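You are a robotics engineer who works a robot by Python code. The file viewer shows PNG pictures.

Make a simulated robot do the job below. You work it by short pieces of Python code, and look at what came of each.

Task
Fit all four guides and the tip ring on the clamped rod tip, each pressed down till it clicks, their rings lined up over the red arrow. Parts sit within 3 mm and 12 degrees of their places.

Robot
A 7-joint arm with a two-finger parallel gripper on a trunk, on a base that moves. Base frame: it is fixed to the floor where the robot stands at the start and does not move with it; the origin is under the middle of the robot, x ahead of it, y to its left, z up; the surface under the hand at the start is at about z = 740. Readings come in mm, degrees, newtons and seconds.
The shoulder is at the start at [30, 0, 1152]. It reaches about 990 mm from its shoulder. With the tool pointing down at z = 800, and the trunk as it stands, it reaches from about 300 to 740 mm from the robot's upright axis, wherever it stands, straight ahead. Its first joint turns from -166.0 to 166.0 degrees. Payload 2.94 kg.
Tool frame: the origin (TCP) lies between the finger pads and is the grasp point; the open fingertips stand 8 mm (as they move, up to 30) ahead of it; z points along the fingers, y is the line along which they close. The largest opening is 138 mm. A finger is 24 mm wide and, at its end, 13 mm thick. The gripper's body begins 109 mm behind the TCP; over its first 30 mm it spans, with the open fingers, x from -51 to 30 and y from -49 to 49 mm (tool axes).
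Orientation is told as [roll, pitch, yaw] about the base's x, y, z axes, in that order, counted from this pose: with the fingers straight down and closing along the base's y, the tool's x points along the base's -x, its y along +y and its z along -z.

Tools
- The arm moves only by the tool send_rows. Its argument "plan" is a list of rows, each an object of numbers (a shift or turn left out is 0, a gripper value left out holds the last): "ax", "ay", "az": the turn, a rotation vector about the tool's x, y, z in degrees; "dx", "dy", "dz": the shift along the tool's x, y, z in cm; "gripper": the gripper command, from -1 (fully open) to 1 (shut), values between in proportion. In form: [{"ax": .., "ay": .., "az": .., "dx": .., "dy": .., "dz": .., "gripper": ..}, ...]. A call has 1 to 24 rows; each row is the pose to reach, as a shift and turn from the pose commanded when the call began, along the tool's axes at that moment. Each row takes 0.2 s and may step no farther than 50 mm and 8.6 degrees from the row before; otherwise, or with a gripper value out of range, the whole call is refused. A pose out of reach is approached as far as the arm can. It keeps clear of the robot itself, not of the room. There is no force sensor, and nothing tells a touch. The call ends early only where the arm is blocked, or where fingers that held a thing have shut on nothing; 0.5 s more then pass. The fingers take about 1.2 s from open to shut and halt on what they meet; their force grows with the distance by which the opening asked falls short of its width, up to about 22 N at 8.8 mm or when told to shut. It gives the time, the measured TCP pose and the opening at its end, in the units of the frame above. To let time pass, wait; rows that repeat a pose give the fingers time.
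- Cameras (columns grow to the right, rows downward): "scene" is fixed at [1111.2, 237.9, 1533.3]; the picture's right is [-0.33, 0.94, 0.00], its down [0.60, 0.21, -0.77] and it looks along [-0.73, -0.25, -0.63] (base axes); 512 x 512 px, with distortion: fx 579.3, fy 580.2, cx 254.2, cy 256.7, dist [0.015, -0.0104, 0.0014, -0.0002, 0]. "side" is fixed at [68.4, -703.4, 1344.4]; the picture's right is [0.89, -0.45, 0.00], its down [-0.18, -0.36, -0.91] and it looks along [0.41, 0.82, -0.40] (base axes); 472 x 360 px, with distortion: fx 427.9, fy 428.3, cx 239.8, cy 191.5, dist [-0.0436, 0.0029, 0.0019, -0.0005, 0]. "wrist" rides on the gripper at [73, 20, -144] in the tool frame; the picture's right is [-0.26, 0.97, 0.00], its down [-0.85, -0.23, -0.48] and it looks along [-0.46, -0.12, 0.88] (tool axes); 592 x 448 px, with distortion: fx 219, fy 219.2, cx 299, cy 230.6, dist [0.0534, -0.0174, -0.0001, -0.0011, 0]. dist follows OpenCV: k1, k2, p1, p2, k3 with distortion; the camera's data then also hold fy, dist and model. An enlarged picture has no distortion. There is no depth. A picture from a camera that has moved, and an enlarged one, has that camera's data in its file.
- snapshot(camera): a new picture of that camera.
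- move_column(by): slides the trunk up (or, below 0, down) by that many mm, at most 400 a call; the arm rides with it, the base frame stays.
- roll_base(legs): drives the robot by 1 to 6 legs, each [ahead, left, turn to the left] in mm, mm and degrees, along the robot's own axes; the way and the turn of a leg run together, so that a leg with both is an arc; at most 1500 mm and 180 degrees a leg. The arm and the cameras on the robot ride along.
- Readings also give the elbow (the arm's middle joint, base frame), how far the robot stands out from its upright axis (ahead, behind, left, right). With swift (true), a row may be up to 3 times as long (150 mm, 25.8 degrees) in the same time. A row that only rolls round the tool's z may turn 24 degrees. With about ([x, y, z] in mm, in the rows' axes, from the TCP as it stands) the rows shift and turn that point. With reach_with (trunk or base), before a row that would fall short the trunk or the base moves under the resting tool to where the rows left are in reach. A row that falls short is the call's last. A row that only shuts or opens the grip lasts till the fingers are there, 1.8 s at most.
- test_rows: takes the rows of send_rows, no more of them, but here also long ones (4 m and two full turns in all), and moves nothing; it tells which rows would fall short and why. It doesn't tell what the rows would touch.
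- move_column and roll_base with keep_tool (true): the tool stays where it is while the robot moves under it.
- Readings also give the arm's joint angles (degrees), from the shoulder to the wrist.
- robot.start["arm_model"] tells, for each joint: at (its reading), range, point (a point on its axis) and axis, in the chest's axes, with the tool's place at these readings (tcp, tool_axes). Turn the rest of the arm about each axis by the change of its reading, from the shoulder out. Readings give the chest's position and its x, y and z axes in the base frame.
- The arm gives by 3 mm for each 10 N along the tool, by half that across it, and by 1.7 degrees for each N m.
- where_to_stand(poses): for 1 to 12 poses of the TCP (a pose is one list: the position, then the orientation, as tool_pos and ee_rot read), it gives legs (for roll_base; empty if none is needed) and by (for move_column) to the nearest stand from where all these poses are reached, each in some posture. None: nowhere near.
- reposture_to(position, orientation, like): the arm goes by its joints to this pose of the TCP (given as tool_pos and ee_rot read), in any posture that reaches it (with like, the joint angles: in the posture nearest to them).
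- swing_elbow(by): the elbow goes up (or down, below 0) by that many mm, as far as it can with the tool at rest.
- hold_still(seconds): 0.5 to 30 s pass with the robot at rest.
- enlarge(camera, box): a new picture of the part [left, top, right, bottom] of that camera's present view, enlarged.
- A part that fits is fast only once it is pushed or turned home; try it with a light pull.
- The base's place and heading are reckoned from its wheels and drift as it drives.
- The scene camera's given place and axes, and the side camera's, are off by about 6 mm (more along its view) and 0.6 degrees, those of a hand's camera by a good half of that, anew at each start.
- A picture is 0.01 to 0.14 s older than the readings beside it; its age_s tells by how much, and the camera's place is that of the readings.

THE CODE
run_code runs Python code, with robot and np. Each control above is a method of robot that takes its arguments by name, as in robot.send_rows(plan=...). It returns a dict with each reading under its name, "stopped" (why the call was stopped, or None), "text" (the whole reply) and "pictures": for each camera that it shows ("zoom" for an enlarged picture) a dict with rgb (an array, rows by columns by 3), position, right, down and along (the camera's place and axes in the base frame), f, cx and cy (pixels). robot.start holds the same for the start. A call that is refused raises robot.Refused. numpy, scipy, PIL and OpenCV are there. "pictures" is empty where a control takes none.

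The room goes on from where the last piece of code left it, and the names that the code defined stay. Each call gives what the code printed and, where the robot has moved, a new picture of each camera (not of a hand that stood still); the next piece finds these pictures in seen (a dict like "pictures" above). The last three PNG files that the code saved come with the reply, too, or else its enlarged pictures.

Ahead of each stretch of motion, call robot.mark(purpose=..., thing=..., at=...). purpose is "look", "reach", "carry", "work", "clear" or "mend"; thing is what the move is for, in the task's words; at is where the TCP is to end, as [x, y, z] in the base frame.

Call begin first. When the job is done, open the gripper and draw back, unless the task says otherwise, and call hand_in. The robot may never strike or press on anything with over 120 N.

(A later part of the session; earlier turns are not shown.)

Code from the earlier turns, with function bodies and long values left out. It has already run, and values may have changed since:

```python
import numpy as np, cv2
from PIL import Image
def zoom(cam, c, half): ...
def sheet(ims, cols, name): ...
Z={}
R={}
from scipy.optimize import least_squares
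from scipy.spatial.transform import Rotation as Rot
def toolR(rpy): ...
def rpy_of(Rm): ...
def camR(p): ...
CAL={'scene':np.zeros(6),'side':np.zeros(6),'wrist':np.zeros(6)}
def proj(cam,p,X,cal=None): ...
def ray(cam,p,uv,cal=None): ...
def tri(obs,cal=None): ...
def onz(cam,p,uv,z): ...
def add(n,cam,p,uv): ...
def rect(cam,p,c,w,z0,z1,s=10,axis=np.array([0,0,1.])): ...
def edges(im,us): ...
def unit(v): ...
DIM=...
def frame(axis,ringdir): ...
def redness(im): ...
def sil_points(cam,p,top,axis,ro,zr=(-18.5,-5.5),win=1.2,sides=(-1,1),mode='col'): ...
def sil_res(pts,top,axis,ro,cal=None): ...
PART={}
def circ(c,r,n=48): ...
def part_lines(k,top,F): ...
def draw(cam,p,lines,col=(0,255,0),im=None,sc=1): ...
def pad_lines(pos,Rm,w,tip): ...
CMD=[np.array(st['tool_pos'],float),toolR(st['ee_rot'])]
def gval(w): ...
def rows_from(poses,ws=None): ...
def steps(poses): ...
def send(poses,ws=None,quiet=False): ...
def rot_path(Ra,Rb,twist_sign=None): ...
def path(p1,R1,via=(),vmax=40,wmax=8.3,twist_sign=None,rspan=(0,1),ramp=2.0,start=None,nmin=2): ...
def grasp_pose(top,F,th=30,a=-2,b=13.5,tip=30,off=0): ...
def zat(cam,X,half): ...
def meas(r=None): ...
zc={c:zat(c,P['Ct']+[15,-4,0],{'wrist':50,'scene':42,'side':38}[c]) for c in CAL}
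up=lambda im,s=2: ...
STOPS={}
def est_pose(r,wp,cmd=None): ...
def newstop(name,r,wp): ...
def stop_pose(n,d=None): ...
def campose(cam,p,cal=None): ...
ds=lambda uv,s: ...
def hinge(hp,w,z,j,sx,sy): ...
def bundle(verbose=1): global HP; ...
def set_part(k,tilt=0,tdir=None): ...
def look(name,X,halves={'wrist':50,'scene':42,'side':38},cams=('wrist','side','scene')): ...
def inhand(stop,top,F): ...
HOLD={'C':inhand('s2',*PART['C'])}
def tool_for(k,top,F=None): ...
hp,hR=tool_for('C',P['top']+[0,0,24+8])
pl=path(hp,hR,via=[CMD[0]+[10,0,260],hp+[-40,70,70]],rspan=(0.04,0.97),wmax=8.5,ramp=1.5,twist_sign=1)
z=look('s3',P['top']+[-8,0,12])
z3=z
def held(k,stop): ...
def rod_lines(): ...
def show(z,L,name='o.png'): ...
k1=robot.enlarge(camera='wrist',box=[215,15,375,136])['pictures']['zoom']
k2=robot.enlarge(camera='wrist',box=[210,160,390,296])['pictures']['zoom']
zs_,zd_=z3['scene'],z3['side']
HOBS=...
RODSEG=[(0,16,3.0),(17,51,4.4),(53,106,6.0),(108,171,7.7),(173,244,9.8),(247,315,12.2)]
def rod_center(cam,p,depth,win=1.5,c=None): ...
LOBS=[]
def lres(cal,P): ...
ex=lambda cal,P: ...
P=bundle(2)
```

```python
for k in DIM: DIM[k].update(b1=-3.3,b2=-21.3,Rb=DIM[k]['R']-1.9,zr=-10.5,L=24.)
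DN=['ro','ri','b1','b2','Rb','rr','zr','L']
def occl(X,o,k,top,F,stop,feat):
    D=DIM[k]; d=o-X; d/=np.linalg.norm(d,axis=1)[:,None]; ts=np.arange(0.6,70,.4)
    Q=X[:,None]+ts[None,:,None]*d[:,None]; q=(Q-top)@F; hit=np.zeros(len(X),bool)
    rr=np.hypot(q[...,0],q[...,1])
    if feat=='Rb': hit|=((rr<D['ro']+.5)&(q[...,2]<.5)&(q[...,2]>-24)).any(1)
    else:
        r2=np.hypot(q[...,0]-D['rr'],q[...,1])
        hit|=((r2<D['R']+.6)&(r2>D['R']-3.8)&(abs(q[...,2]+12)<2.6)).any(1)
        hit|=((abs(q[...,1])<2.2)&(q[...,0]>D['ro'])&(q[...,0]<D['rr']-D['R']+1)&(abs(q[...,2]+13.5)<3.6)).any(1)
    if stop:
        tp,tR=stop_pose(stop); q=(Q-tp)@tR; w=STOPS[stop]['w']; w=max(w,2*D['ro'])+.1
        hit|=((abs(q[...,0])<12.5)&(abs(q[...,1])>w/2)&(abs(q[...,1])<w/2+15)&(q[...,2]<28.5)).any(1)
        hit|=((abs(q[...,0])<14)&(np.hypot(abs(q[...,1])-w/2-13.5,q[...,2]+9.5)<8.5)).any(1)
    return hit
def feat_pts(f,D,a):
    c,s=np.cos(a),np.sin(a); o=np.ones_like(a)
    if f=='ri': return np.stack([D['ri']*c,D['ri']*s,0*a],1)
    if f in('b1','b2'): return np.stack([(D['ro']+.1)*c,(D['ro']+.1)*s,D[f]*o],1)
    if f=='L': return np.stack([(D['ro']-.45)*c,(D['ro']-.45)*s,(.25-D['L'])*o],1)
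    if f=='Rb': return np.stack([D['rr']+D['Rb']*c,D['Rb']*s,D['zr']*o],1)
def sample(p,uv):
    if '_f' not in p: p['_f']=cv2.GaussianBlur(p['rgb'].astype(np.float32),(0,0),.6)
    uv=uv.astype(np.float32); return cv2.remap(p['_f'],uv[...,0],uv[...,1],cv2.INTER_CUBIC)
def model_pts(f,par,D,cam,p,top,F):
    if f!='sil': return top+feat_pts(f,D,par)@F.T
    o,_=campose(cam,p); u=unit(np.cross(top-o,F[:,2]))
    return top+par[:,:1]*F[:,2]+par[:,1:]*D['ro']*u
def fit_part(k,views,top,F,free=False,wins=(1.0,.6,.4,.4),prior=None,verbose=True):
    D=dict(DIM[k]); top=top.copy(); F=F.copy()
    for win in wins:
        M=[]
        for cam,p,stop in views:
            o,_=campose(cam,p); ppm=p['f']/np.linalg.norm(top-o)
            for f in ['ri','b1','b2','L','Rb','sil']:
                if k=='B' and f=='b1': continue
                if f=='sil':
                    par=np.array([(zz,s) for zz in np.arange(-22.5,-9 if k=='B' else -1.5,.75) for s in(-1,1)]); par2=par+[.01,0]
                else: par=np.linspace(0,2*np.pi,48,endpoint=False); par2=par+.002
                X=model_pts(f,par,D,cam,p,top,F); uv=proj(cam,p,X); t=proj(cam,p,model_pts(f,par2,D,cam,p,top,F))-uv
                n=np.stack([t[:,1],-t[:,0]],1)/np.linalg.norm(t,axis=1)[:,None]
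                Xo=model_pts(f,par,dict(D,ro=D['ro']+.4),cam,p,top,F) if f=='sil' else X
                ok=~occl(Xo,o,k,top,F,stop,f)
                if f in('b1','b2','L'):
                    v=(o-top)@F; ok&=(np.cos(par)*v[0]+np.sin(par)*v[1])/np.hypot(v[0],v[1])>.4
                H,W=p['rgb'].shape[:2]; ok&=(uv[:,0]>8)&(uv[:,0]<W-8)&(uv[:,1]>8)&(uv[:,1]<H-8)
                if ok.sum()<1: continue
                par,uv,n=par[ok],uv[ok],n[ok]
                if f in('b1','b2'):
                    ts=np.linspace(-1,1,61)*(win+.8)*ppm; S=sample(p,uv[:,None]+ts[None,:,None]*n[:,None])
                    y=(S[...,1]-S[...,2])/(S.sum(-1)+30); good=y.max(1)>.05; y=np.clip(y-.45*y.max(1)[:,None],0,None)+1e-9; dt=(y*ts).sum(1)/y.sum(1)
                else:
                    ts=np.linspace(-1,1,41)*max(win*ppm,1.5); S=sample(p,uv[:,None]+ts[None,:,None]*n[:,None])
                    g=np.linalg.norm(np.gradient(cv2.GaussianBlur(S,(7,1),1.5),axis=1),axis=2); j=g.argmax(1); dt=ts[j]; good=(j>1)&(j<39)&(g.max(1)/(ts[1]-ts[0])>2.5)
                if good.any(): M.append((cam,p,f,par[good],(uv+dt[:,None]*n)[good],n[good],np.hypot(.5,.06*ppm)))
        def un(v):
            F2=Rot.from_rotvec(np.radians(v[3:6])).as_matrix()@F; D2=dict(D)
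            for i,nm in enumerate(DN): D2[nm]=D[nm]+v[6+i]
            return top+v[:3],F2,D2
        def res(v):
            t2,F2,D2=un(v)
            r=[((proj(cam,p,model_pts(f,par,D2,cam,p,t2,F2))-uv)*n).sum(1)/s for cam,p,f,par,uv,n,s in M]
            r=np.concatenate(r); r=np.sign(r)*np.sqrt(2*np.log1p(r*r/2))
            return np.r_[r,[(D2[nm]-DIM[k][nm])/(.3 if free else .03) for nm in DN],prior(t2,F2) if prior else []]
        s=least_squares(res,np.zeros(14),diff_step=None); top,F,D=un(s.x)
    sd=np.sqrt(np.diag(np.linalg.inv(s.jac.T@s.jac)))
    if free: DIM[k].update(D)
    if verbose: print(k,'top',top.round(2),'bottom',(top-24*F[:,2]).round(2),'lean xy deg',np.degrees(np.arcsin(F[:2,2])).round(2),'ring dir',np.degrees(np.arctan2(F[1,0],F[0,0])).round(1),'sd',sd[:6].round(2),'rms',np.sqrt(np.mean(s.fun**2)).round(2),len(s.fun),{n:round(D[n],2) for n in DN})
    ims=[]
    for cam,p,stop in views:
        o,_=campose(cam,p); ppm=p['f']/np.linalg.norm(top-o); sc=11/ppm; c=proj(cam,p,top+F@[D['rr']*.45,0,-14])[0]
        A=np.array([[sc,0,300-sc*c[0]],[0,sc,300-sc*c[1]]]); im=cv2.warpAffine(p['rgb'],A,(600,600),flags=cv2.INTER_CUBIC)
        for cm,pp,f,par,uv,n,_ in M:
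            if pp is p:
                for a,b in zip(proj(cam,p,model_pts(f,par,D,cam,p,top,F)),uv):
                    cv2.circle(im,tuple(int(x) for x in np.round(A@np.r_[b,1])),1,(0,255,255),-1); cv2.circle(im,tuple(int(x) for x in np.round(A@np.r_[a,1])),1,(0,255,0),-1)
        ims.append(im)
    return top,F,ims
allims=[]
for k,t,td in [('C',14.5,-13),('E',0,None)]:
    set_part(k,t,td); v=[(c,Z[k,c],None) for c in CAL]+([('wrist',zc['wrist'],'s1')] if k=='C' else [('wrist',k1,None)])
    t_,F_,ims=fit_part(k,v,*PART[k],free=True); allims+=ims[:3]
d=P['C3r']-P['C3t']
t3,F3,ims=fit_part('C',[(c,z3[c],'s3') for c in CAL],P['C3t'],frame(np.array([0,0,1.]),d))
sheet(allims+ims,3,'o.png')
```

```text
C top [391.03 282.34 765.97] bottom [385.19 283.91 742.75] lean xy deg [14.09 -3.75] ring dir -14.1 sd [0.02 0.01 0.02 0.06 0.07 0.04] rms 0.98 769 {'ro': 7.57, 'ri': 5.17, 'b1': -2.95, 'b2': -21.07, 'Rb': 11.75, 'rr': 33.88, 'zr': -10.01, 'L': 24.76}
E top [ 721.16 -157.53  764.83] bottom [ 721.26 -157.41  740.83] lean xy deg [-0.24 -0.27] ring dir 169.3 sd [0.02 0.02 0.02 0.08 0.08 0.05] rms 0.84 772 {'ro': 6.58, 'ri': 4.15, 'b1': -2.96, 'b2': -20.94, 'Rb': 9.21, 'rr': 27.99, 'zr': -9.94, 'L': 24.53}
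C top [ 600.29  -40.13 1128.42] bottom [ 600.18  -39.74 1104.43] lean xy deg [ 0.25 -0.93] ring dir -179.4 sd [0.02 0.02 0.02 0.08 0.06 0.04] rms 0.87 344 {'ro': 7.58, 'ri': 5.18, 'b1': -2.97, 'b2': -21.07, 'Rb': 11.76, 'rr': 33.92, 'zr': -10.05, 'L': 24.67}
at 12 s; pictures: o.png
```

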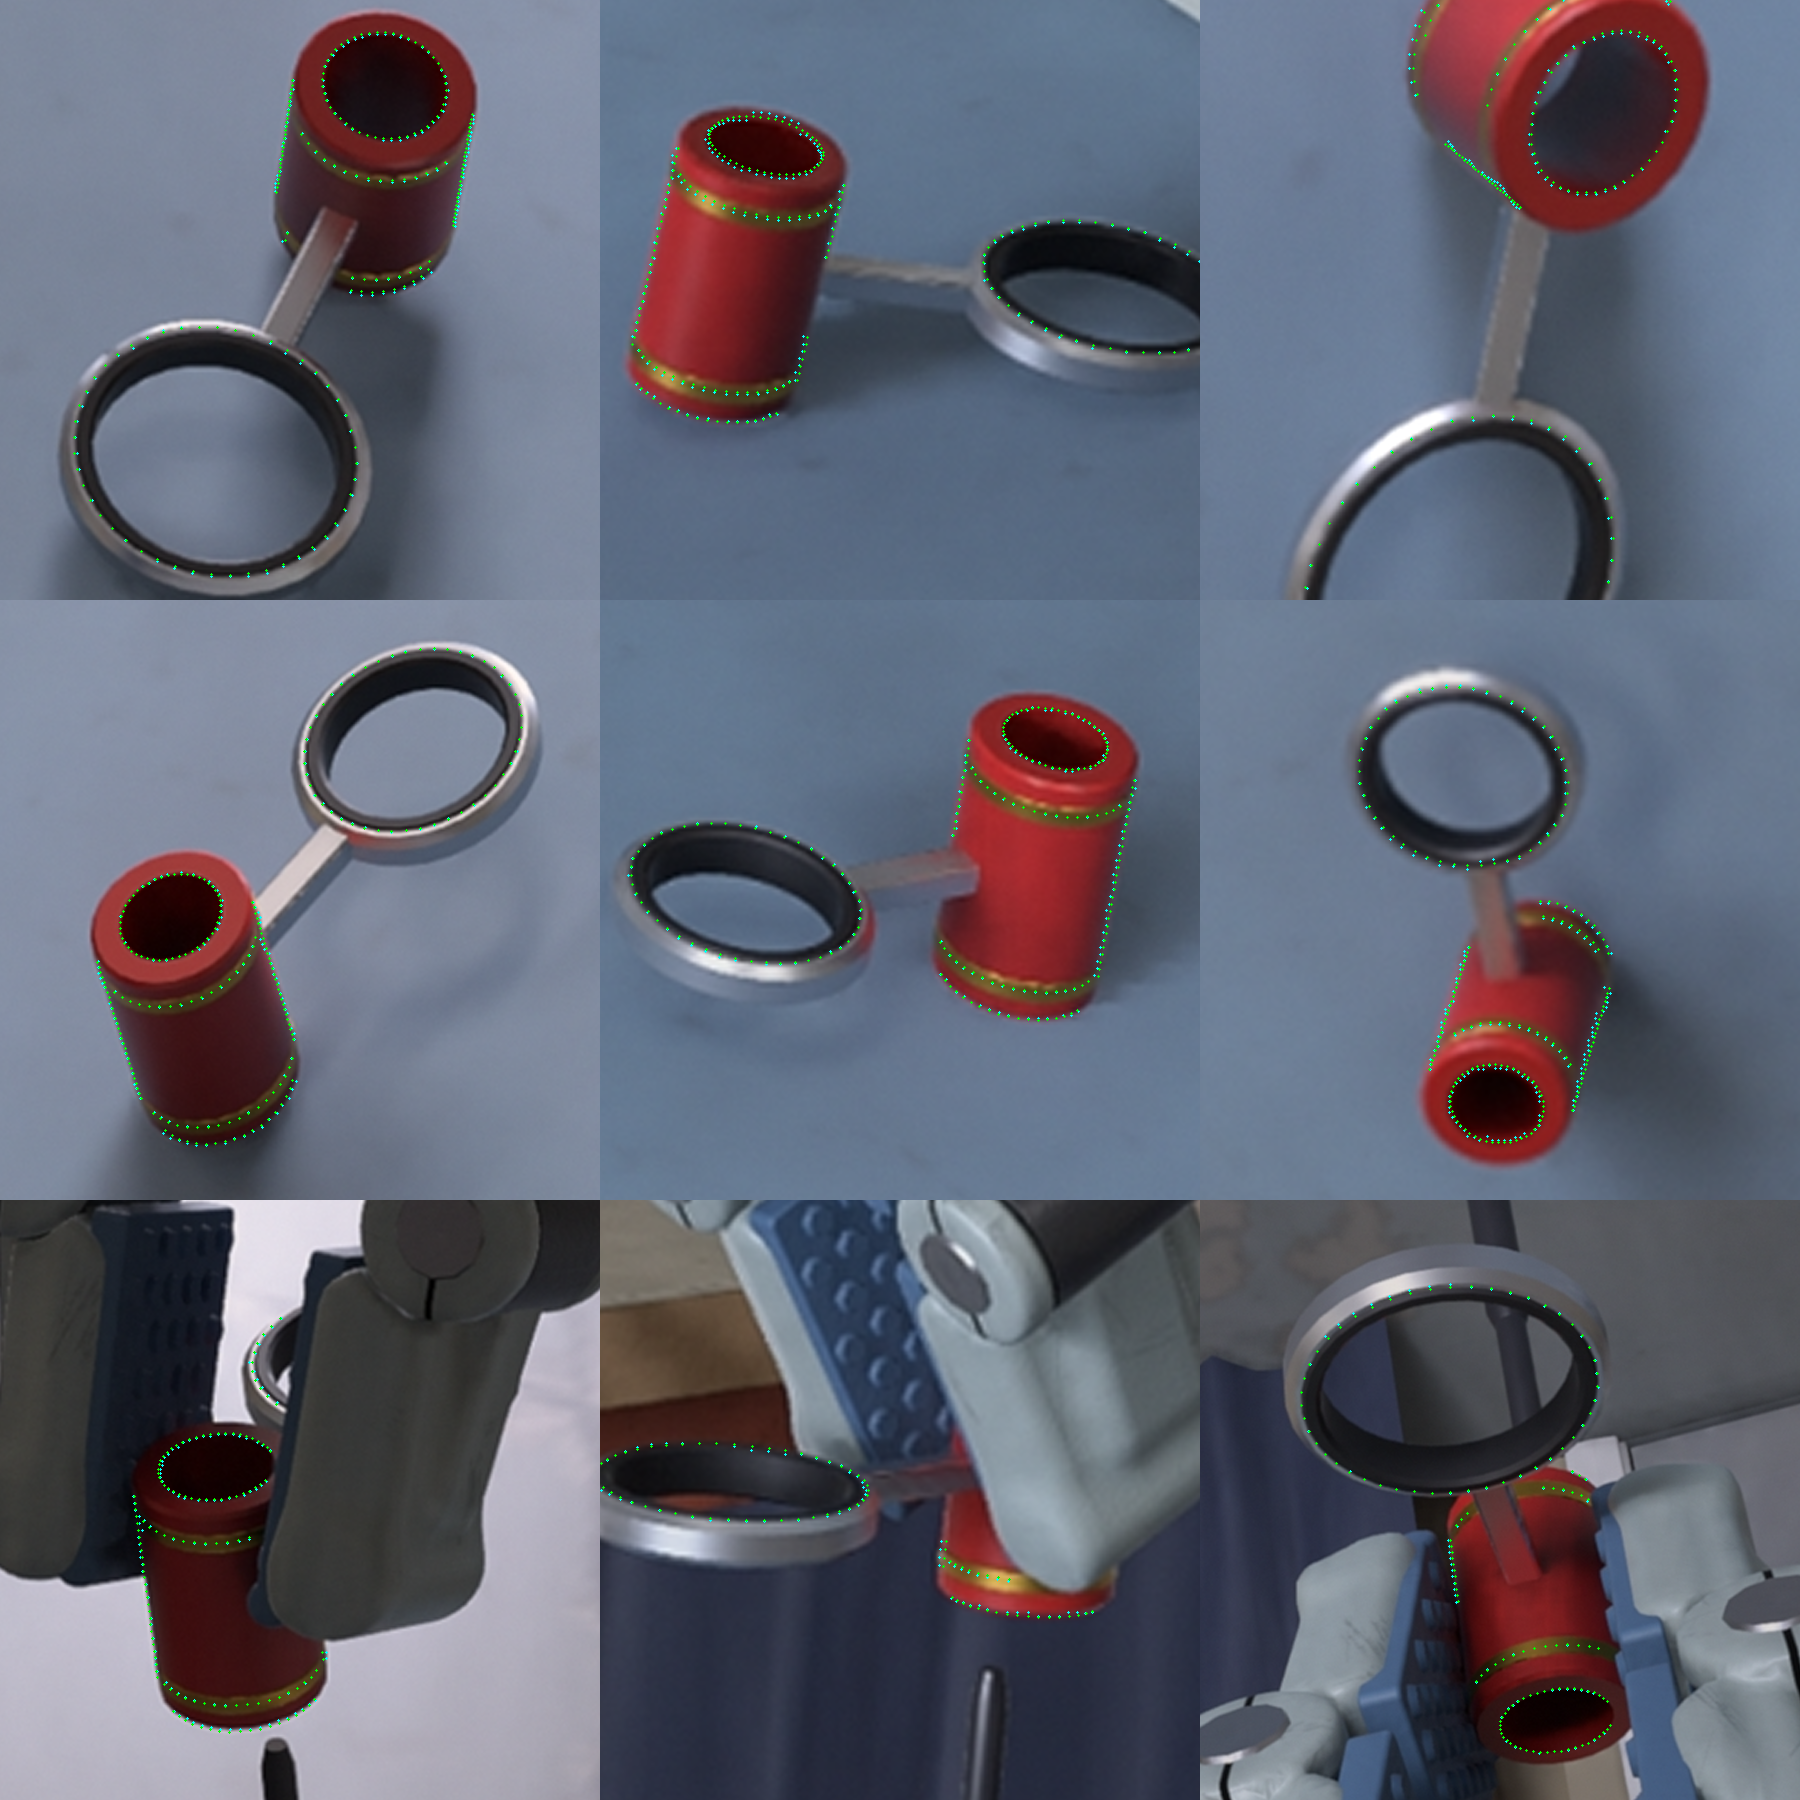

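```python
ARW=unit(np.r_[(P['atip']-P['top'])[:2],0]); FT=frame(np.array([0,0,1.]),ARW); ROD=P['top'].copy()
def corrected(top,F,top_t,Ft=None):
    dR=(FT if Ft is None else Ft)@F.T
    return top_t+dR@(CMD[0]-top), dR@CMD[1]
def at_bottom(zb): return np.array([ROD[0],ROD[1],zb+24])
HOLD['C']=inhand('s3',t3,F3)
p1,R1=corrected(t3,F3,at_bottom(ROD[2]+3)); p2,R2=corrected(t3,F3,at_bottom(930))
robot.mark(purpose='carry',thing='largest guide',at=(p2-[0,0,78]).round(1).tolist())
pl=[(p1,R1)]+path(p2,R2,vmax=18,ramp=2.5,start=(p1,R1)); print(len(pl))
r=send(pl)
NS=[3]
def check(k,guess=None,wins=(1.5,1.0,.6,.4,.4),name='o.png',free=False,prior=None):
    NS[0]+=1; s='s%d'%NS[0]; tp,tR=meas()
    z=look(s,tp+tR@(HOLD[k][0]+HOLD[k][1]@[8,0,-16]))
    t,F=guess or held(k,s)
    # the hand camera sees the part fixed in the hand: let the fixed cameras settle the hand's place
    t1,F1,_=fit_part(k,[(c,z[c],s) for c in('scene','side')],t,F,wins=wins,verbose=False,prior=lambda a,b:Rot.from_matrix(b@F.T).as_rotvec(degrees=True)/.3)
    tw,Fw,_=fit_part(k,[('wrist',z['wrist'],s)],t,F,wins=wins[1:],verbose=False,prior=lambda a,b:np.r_[Rot.from_matrix(b@F1.T).as_rotvec(degrees=True)/.3,(a-t1)@unit(t1-campose('wrist',z['wrist'])[0])/.02])
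    STOPS[s]['d'][:3]+=(t1-12*F1[:,2])-(tw-12*Fw[:,2])
    t,F,ims=fit_part(k,[(c,z[c],s) for c in CAL],t1,F1,wins=(.5,.4),free=free,prior=prior)
    h=inhand(s,t,F); print('hand-cmd',(stop_pose(s)[0]-CMD[0]).round(2),'slip (part axes)',(HOLD[k][1].T@(h[0]-HOLD[k][0])).round(2),Rot.from_matrix(HOLD[k][1].T@h[1]).as_rotvec(degrees=True).round(2),'| off rod: top',(t-ROD)[:2].round(2),'bottom',(t-24*F[:,2]-ROD).round(2))
    HOLD[k]=h; sheet([z[c]['rgb'] for c in CAL]+ims,3,name); ZS[s]=z
    return t,F
ZS={}
t,F=check('C')
```

```text
13
t 14.8 stopped None pos [585.8, -37.1, 965.7] rot [-0.9, -30.4, 1.6] w 15.5 err [-0.51 -0.67  0.5 ] [ 0.04 -0.02  0.23] q [6.3, 25.4, 1.7, 118.4, 15.3, 6.1, -21.0] elbow [213.9, -20.7, 1462.7] chest [0.8, -0.5, 1151.2]
est-cmd [ 0.19 -0.62 -0.29] [ 0.08 -0.01  0.15]
C top [597.81 -36.7  955.5 ] bottom [597.86 -36.73 931.5 ] lean xy deg [-0.12  0.08] ring dir -179.3 sd [0.02 0.02 0.02 0.09 0.06 0.05] rms 0.84 326 {'ro': 7.55, 'ri': 5.2, 'b1': -2.99, 'b2': -21.05, 'Rb': 11.73, 'rr': 33.88, 'zr': -9.98, 'L': 24.71}
hand-cmd [ 0.56 -0.25  0.32] slip (part axes) [ 1.2  -0.11  0.89] [ 0.15  0.07 -0.24] | off rod: top [-0.74  1.11] bottom [  -0.69    1.07 -164.86]
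at 15 s; pictures: scene, wrist, side, o.png
```

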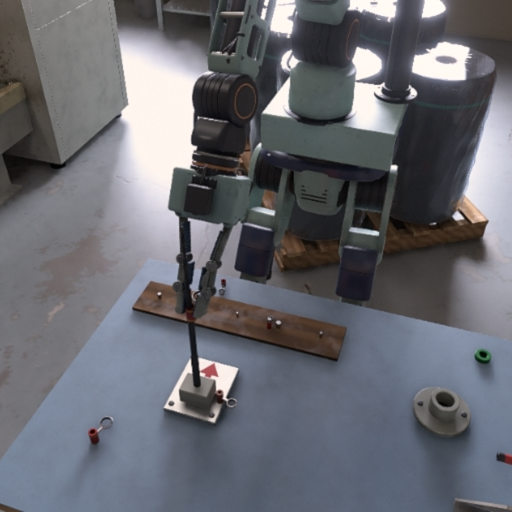

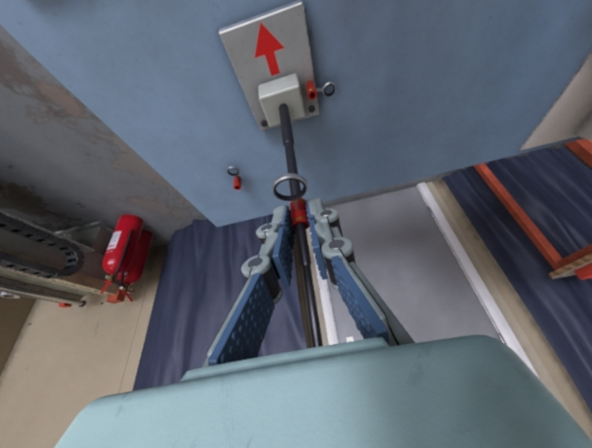

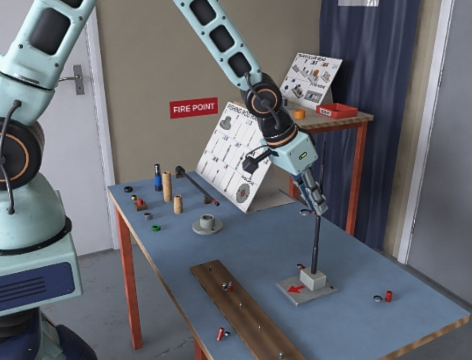

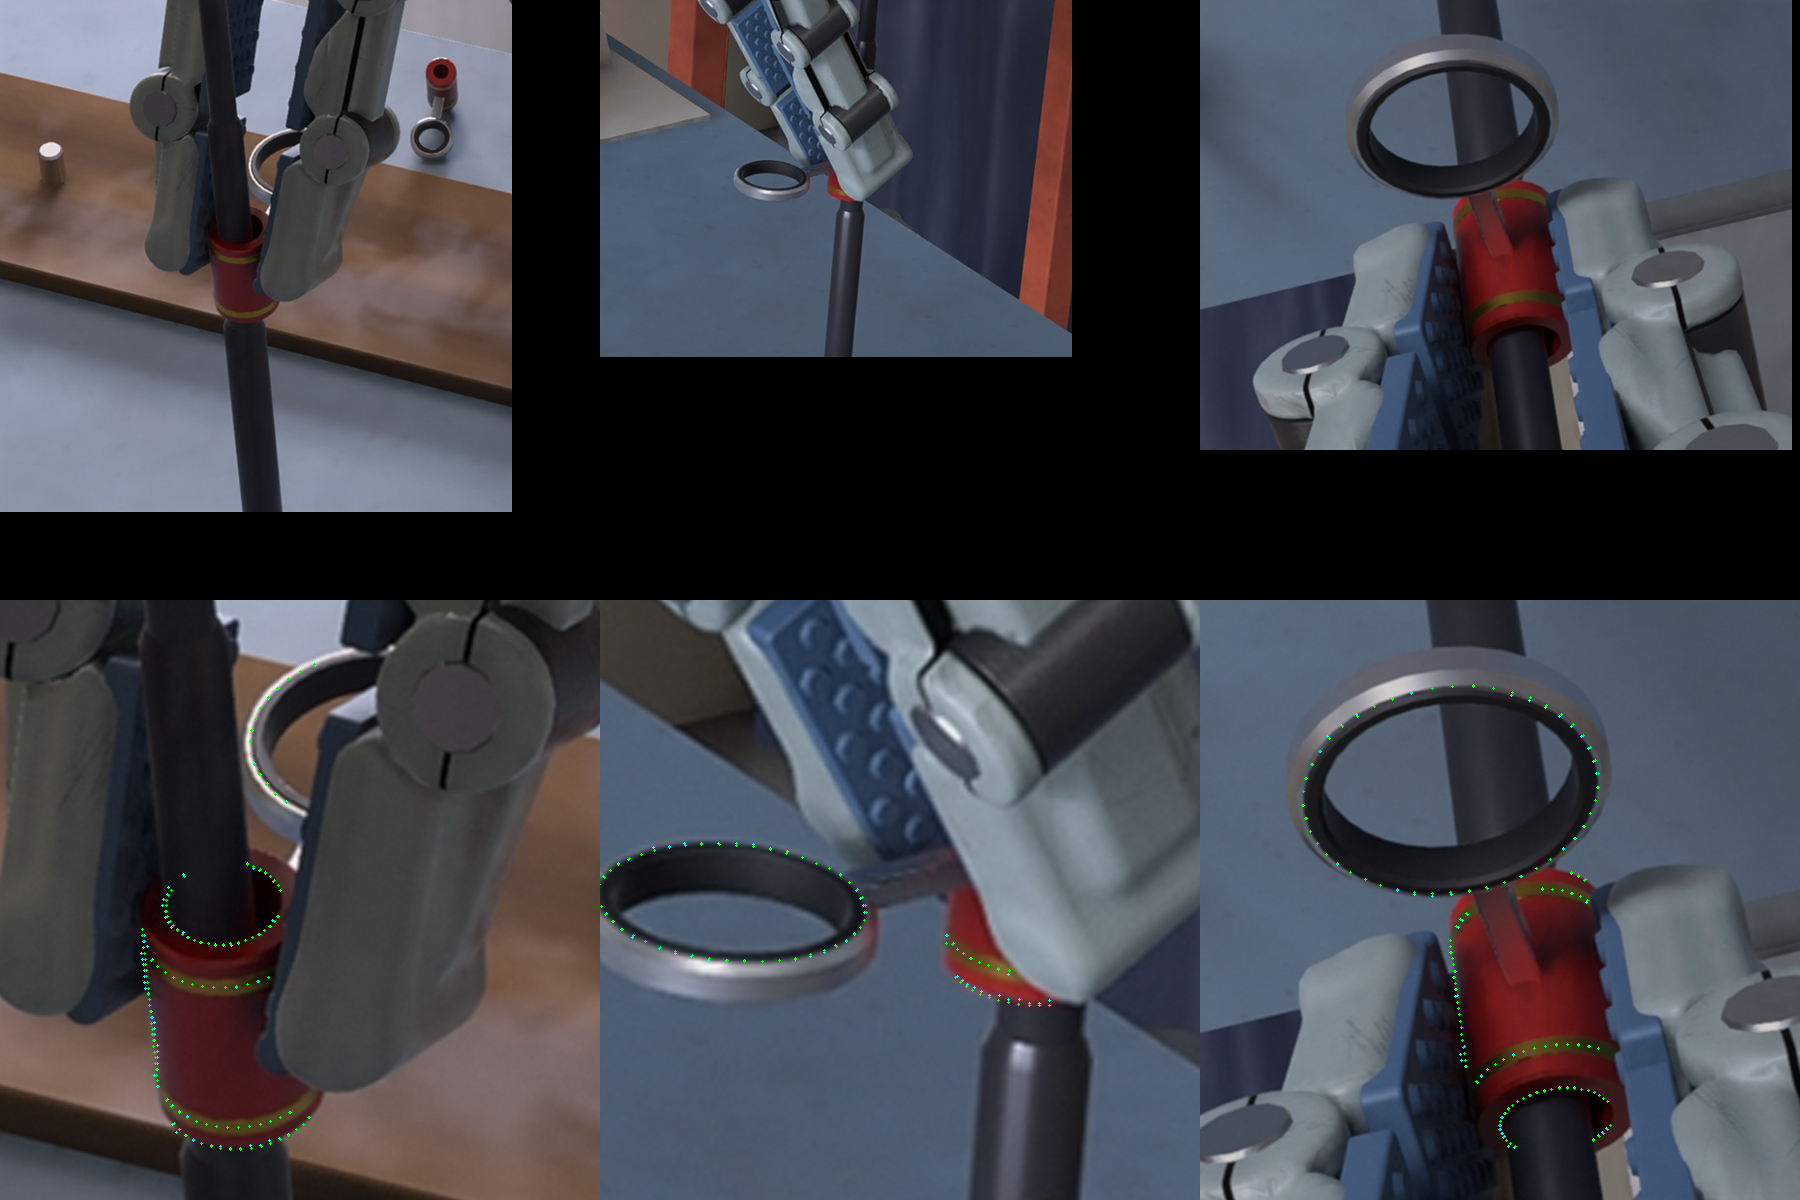

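```python
HOLD['C']=inhand('s3',t3,F3)
def check(k,guess=None,wins=(1.5,1.0,.6,.4,.4),name='o.png',free=False,prior=None):
    NS[0]+=1; s='s%d'%NS[0]; tp,tR=meas()
    z=look(s,tp+tR@(HOLD[k][0]+HOLD[k][1]@[8,0,-16])); ZS[s]=z
    return refit(k,s,guess,wins,name,free,prior)
def refit(k,s,guess=None,wins=(1.5,1.0,.6,.4,.4),name='o.png',free=False,prior=None):
    z=ZS[s]; STOPS[s]['d'][:]=0
    th,Fh=held(k,s); t,F=guess or (th,Fh)
    t1,F1,_=fit_part(k,[(c,z[c],s) for c in('scene','side')],t,F,wins=wins,verbose=False,prior=lambda a,b:Rot.from_matrix(b@F.T).as_rotvec(degrees=True)/.3)
    tw,Fw,_=fit_part(k,[('wrist',z['wrist'],s)],th,Fh,wins=wins,verbose=False,prior=lambda a,b:np.r_[Rot.from_matrix(b@F1.T).as_rotvec(degrees=True)/.3,(a-th)@unit(th-campose('wrist',z['wrist'])[0])/.05])
    STOPS[s]['d'][:3]+=(t1-12*F1[:,2])-(tw-12*Fw[:,2])
    t,F,ims=fit_part(k,[(c,z[c],s) for c in CAL],t1,F1,wins=(.5,.4),free=free,prior=prior)
    h=inhand(s,t,F); print('hand-cmd',(stop_pose(s)[0]-CMD[0]).round(2),'slip (part axes)',(HOLD[k][1].T@(h[0]-HOLD[k][0])).round(2),Rot.from_matrix(HOLD[k][1].T@h[1]).as_rotvec(degrees=True).round(2),'| off rod: top',(t-ROD)[:2].round(2),'bottom',(t-24*F[:,2]-ROD).round(2))
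    HOLD[k]=h; sheet([z[c]['rgb'] for c in CAL]+ims,3,name)
    return t,F
p1,R1=corrected(t,F,at_bottom(927),F); p2,R2=corrected(t,F,at_bottom(858),F)
pl=[(p1,R1)]+path(p2,R2,vmax=12,ramp=2.5,start=(p1,R1)); print(len(pl))
r=send(pl)
t,F=check('C')
```

```text
9
t 16.9 stopped None pos [586.4, -37.7, 892.2] rot [-1.0, -30.5, 1.6] w 15.5 err [-0.64 -0.17  0.5 ] [-0.04 -0.13  0.18] q [10.8, 35.5, 6.9, 118.7, 14.3, -4.5, -22.0] elbow [262.8, -42.5, 1426.7] chest [0.7, -0.6, 1151.2]
est-cmd [0.14 0.34 0.12] [ 0.05 -0.14  0.09]
C top [598.56 -37.35 881.98] bottom [598.59 -37.41 857.98] lean xy deg [-0.09  0.14] ring dir -179.2 sd [0.02 0.02 0.03 0.08 0.07 0.05] rms 0.85 307 {'ro': 7.59, 'ri': 5.23, 'b1': -2.98, 'b2': -21.06, 'Rb': 11.76, 'rr': 33.96, 'zr': -10.0, 'L': 24.74}
hand-cmd [-0.69  0.32  1.17] slip (part axes) [-0.03  0.01 -0.  ] [ 0.18 -0.09 -0.1 ] | off rod: top [0.01 0.45] bottom [   0.05    0.39 -238.38]
at 17 s; pictures: scene, wrist, side, o.png
```

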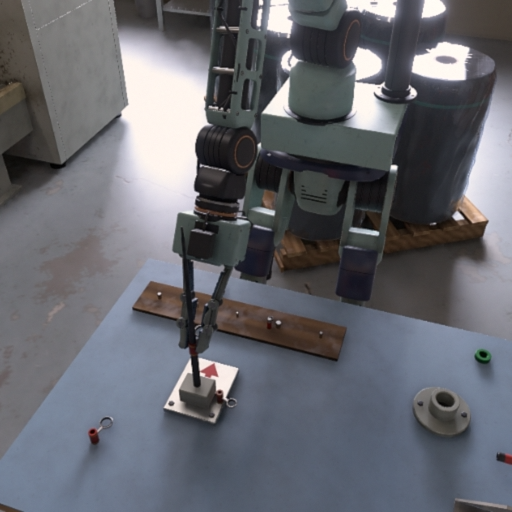

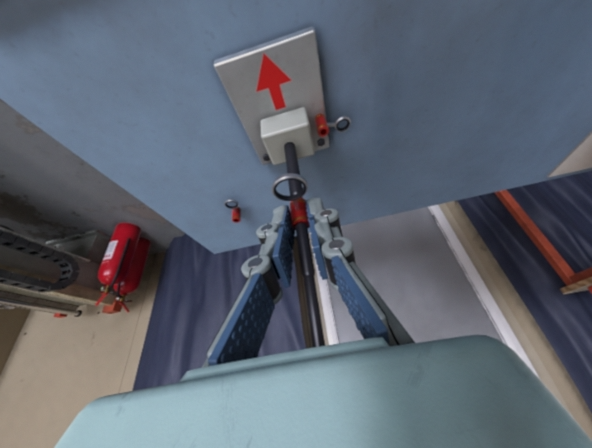

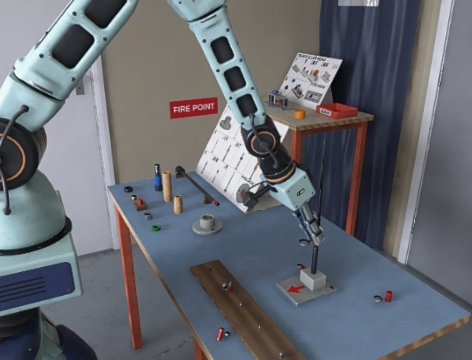

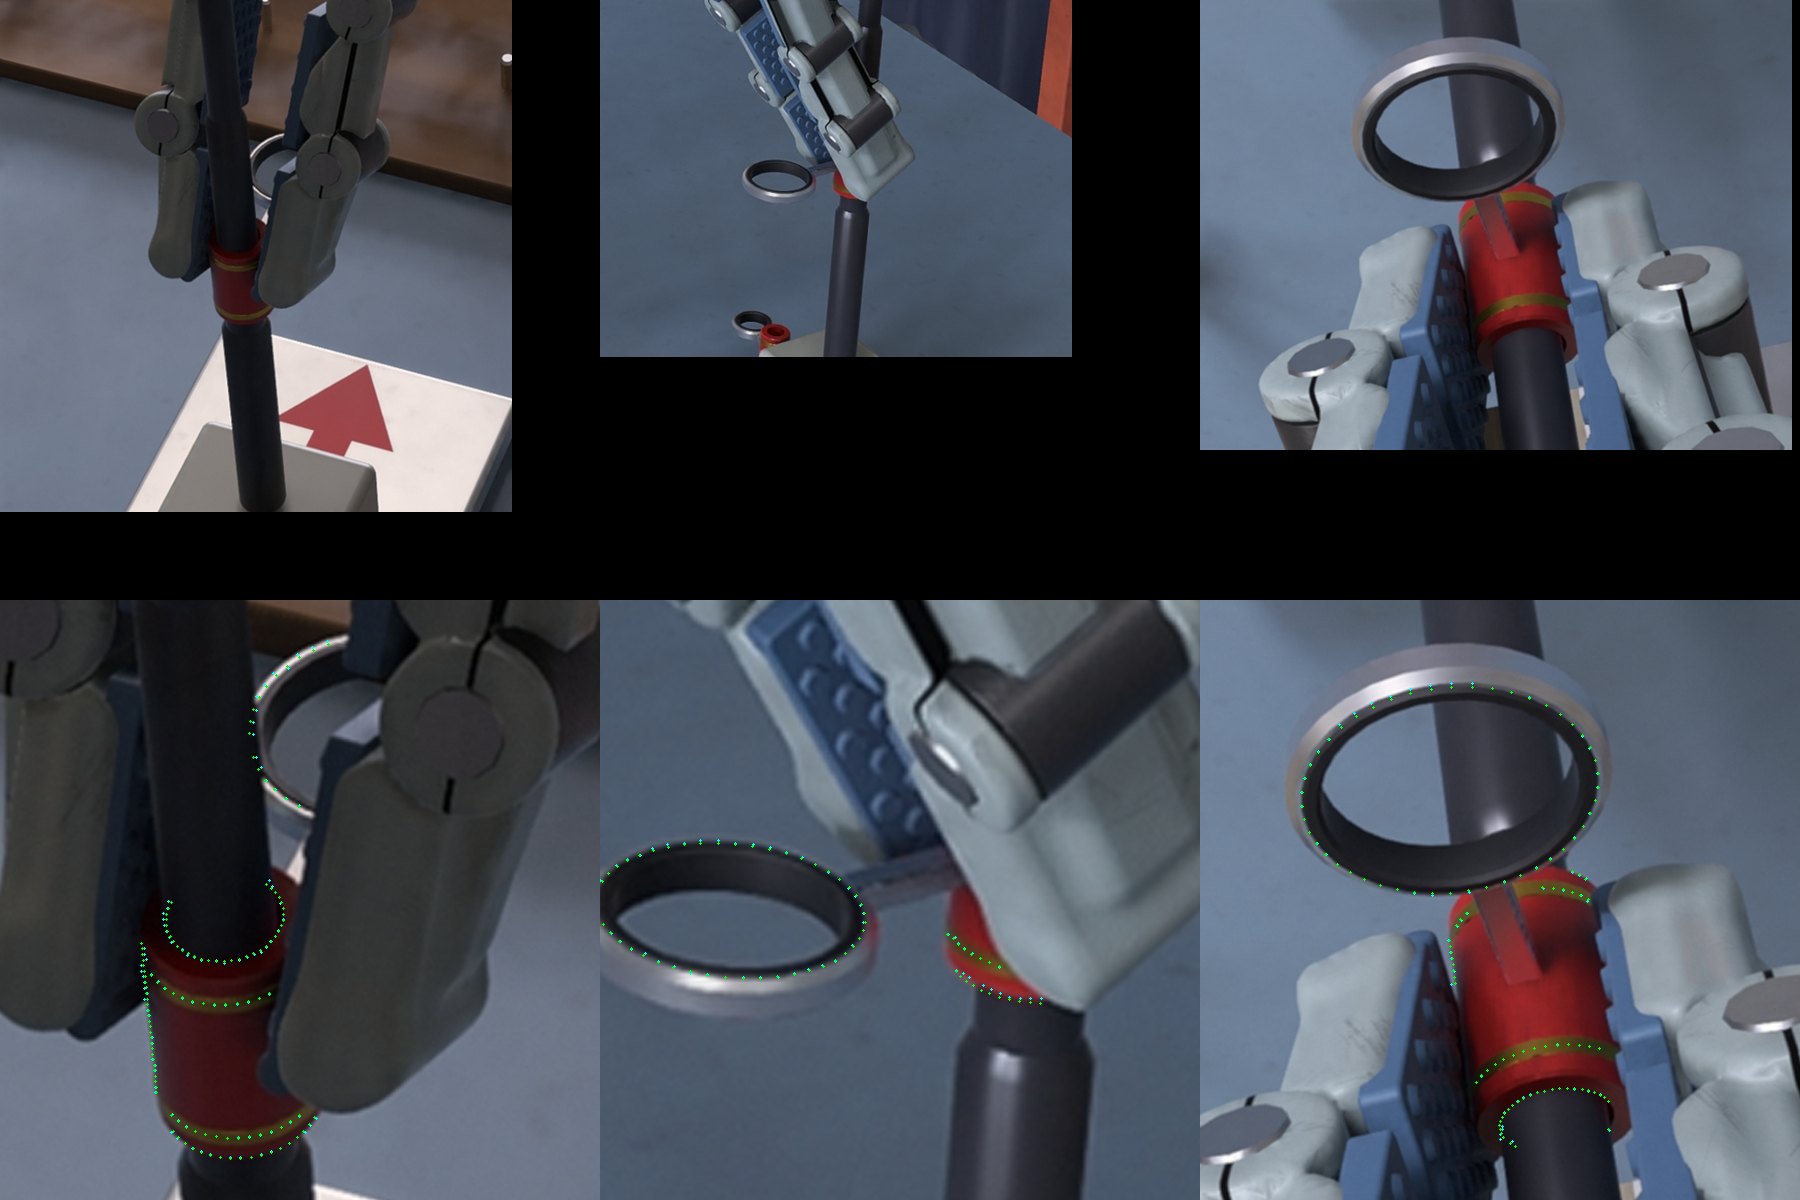

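```python
b0,Rb_=corrected(t,F,at_bottom(852),F)
robot.mark(purpose='work',thing='largest guide',at=(b0-[0,0,1]).round(1).tolist())
pl=[(b0+[dx,0,dz],Rb_) for dx,dz in [(0,3),(0,0),(.3,-2.5),(.8,-5),(1.2,-7)]]
r=send(pl)
tg=at_bottom(852)
t,F=check('C',guess=(tg,F),wins=(2.5,1.5,1,.6,.4,.4))
```

```text
t 18.2 stopped None pos [587.2, -36.1, 885.3] rot [-1.0, -31.0, 1.5] w 15.5 err [-1.03  1.88  6.58] [-0.03 -0.63  0.08] q [11.7, 36.9, 7.9, 118.6, 13.8, -6.2, -22.0] elbow [265.7, -43.7, 1416.2] chest [-0.4, -0.2, 1151.4]
est-cmd [-0.2   1.37  6.02] [ 0.02 -0.61  0.09]
C top [598.62 -37.74 874.82] bottom [598.68 -37.81 850.82] lean xy deg [-0.15  0.15] ring dir -179.2 sd [0.02 0.02 0.03 0.08 0.07 0.05] rms 0.83 303 {'ro': 7.6, 'ri': 5.23, 'b1': -2.97, 'b2': -21.06, 'Rb': 11.76, 'rr': 33.92, 'zr': -10.0, 'L': 24.73}
hand-cmd [-2.04  0.41  6.74] slip (part axes) [-0.13  0.02  0.15] [-0.02 -0.41  0.03] | off rod: top [0.07 0.06] bottom [   0.13   -0.   -245.54]
at 18 s; pictures: scene, wrist, side, o.png
```

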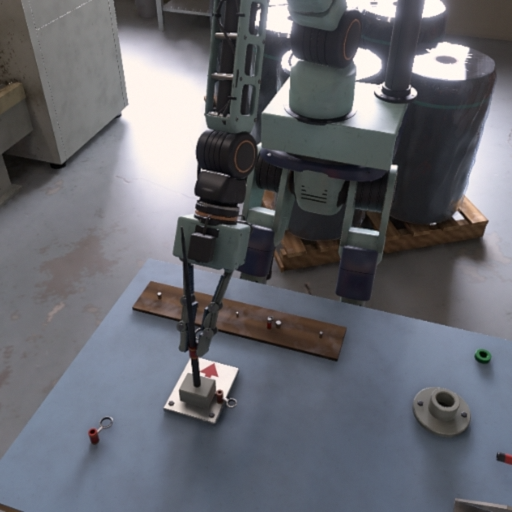

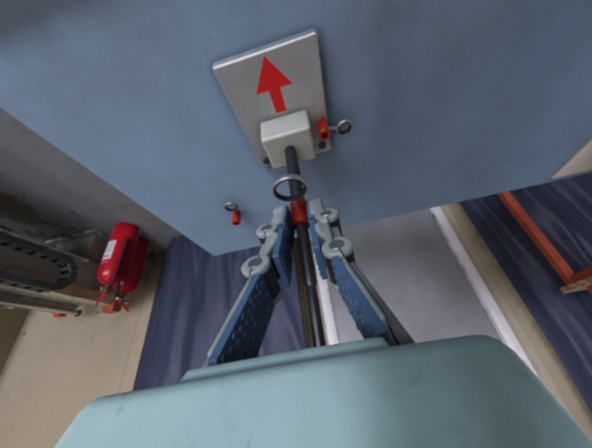

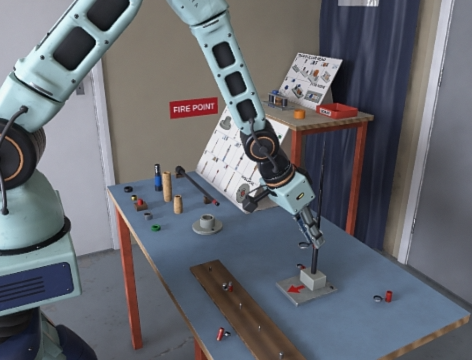

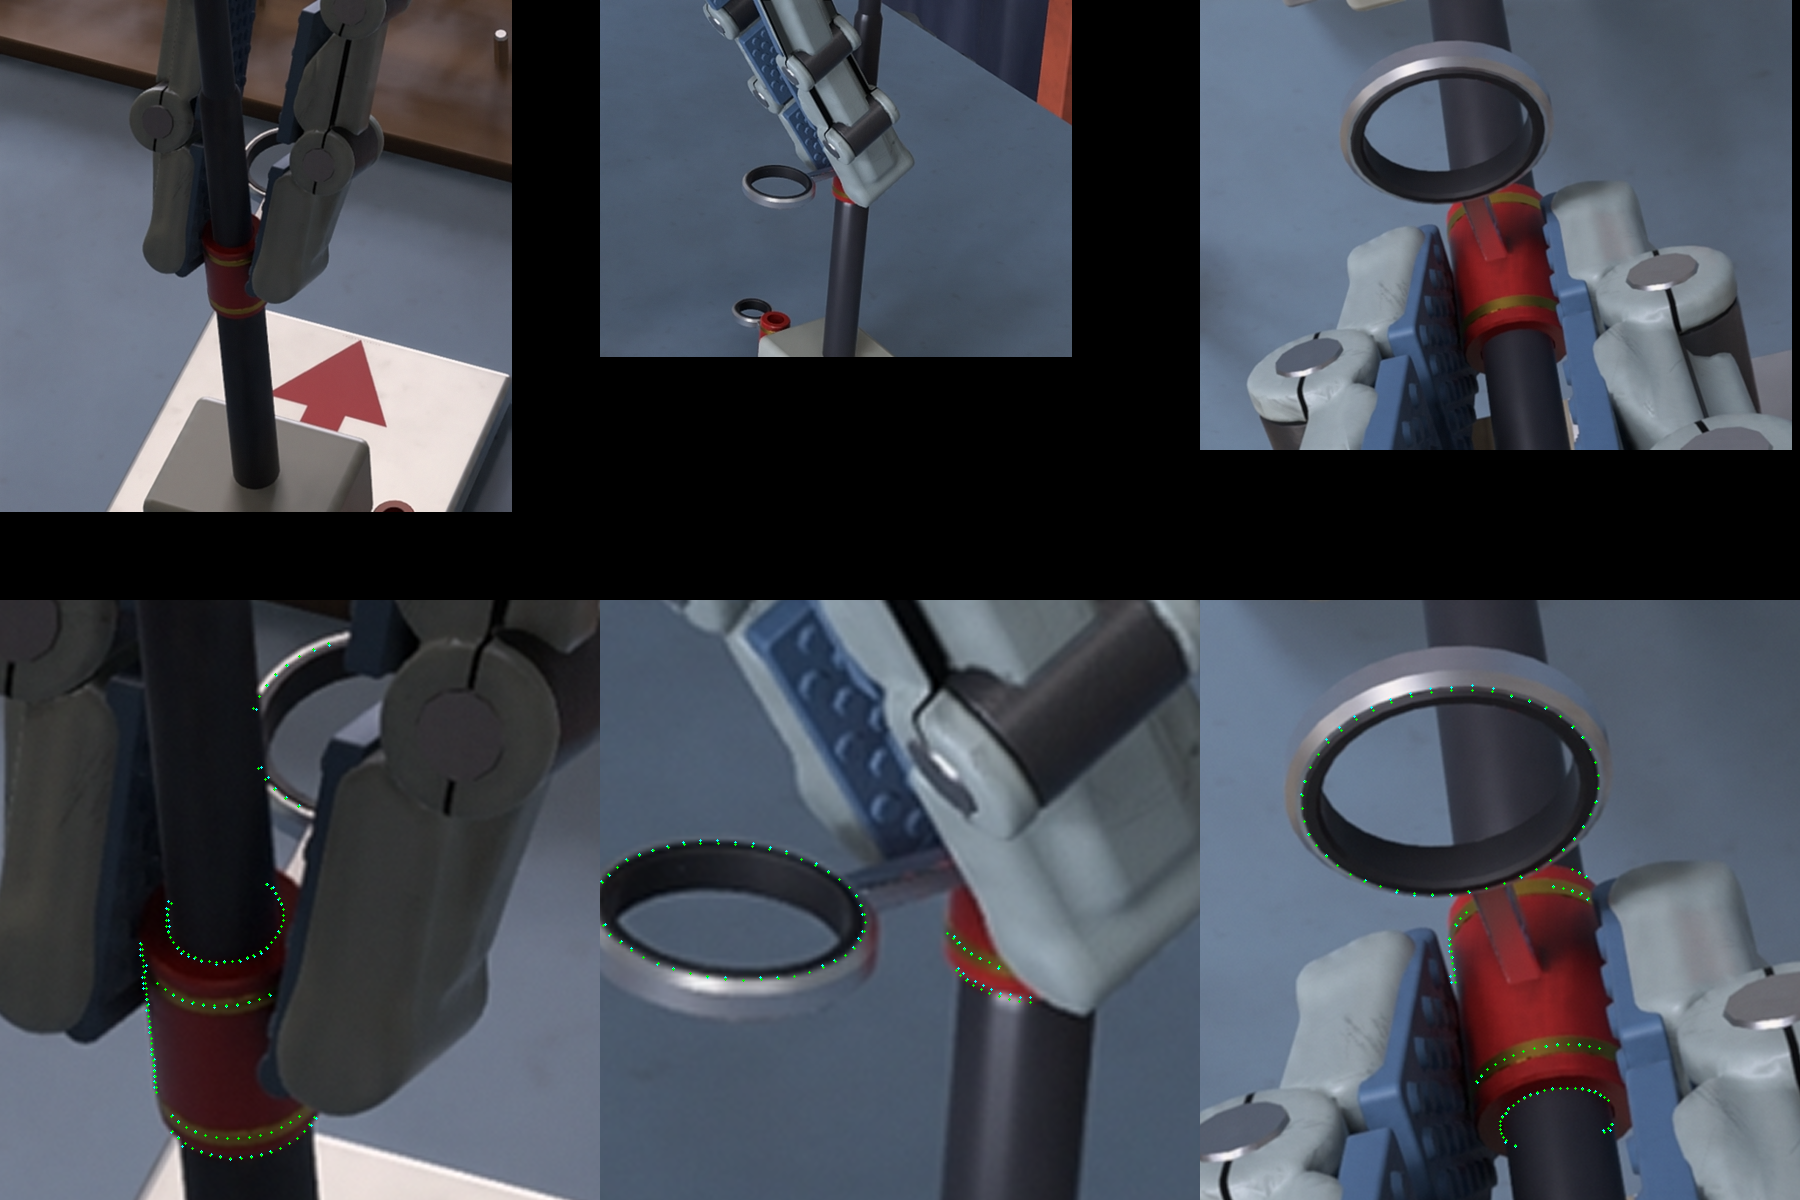

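```python
robot.mark(purpose='work',thing='largest guide',at=(b0+[0,0,.5]).round(1).tolist())
r=send([(b0+[.3,0,-2],Rb_),(b0+[0,0,.5],Rb_)])
t,F=check('C',guess=(t,F),wins=(2,1.5,1,.6,.4,.4))
```

```text
t 18.8 stopped None pos [587.4, -36.2, 885.4] rot [-0.9, -30.5, 1.5] w 15.5 err [ 0.37  1.78 -0.82] [ 0.05 -0.12  0.13] q [11.5, 36.5, 7.6, 118.5, 13.8, -5.3, -22.0] elbow [268.0, -44.3, 1420.2] chest [-0.8, -0.1, 1150.3]
est-cmd [ 0.47  0.79 -1.65] [ 0.07 -0.1   0.08]
C top [598.64 -37.73 874.89] bottom [598.7  -37.8  850.89] lean xy deg [-0.13  0.16] ring dir -179.2 sd [0.02 0.02 0.03 0.09 0.07 0.05] rms 0.84 300 {'ro': 7.62, 'ri': 5.22, 'b1': -2.97, 'b2': -21.07, 'Rb': 11.78, 'rr': 33.93, 'zr': -10.01, 'L': 24.74}
hand-cmd [-0.8   0.43 -0.77] slip (part axes) [-0.08  0.01  0.19] [0.06 0.49 0.04] | off rod: top [0.09 0.07] bottom [   0.15    0.   -245.47]
at 19 s; pictures: scene, wrist, side, o.png
```

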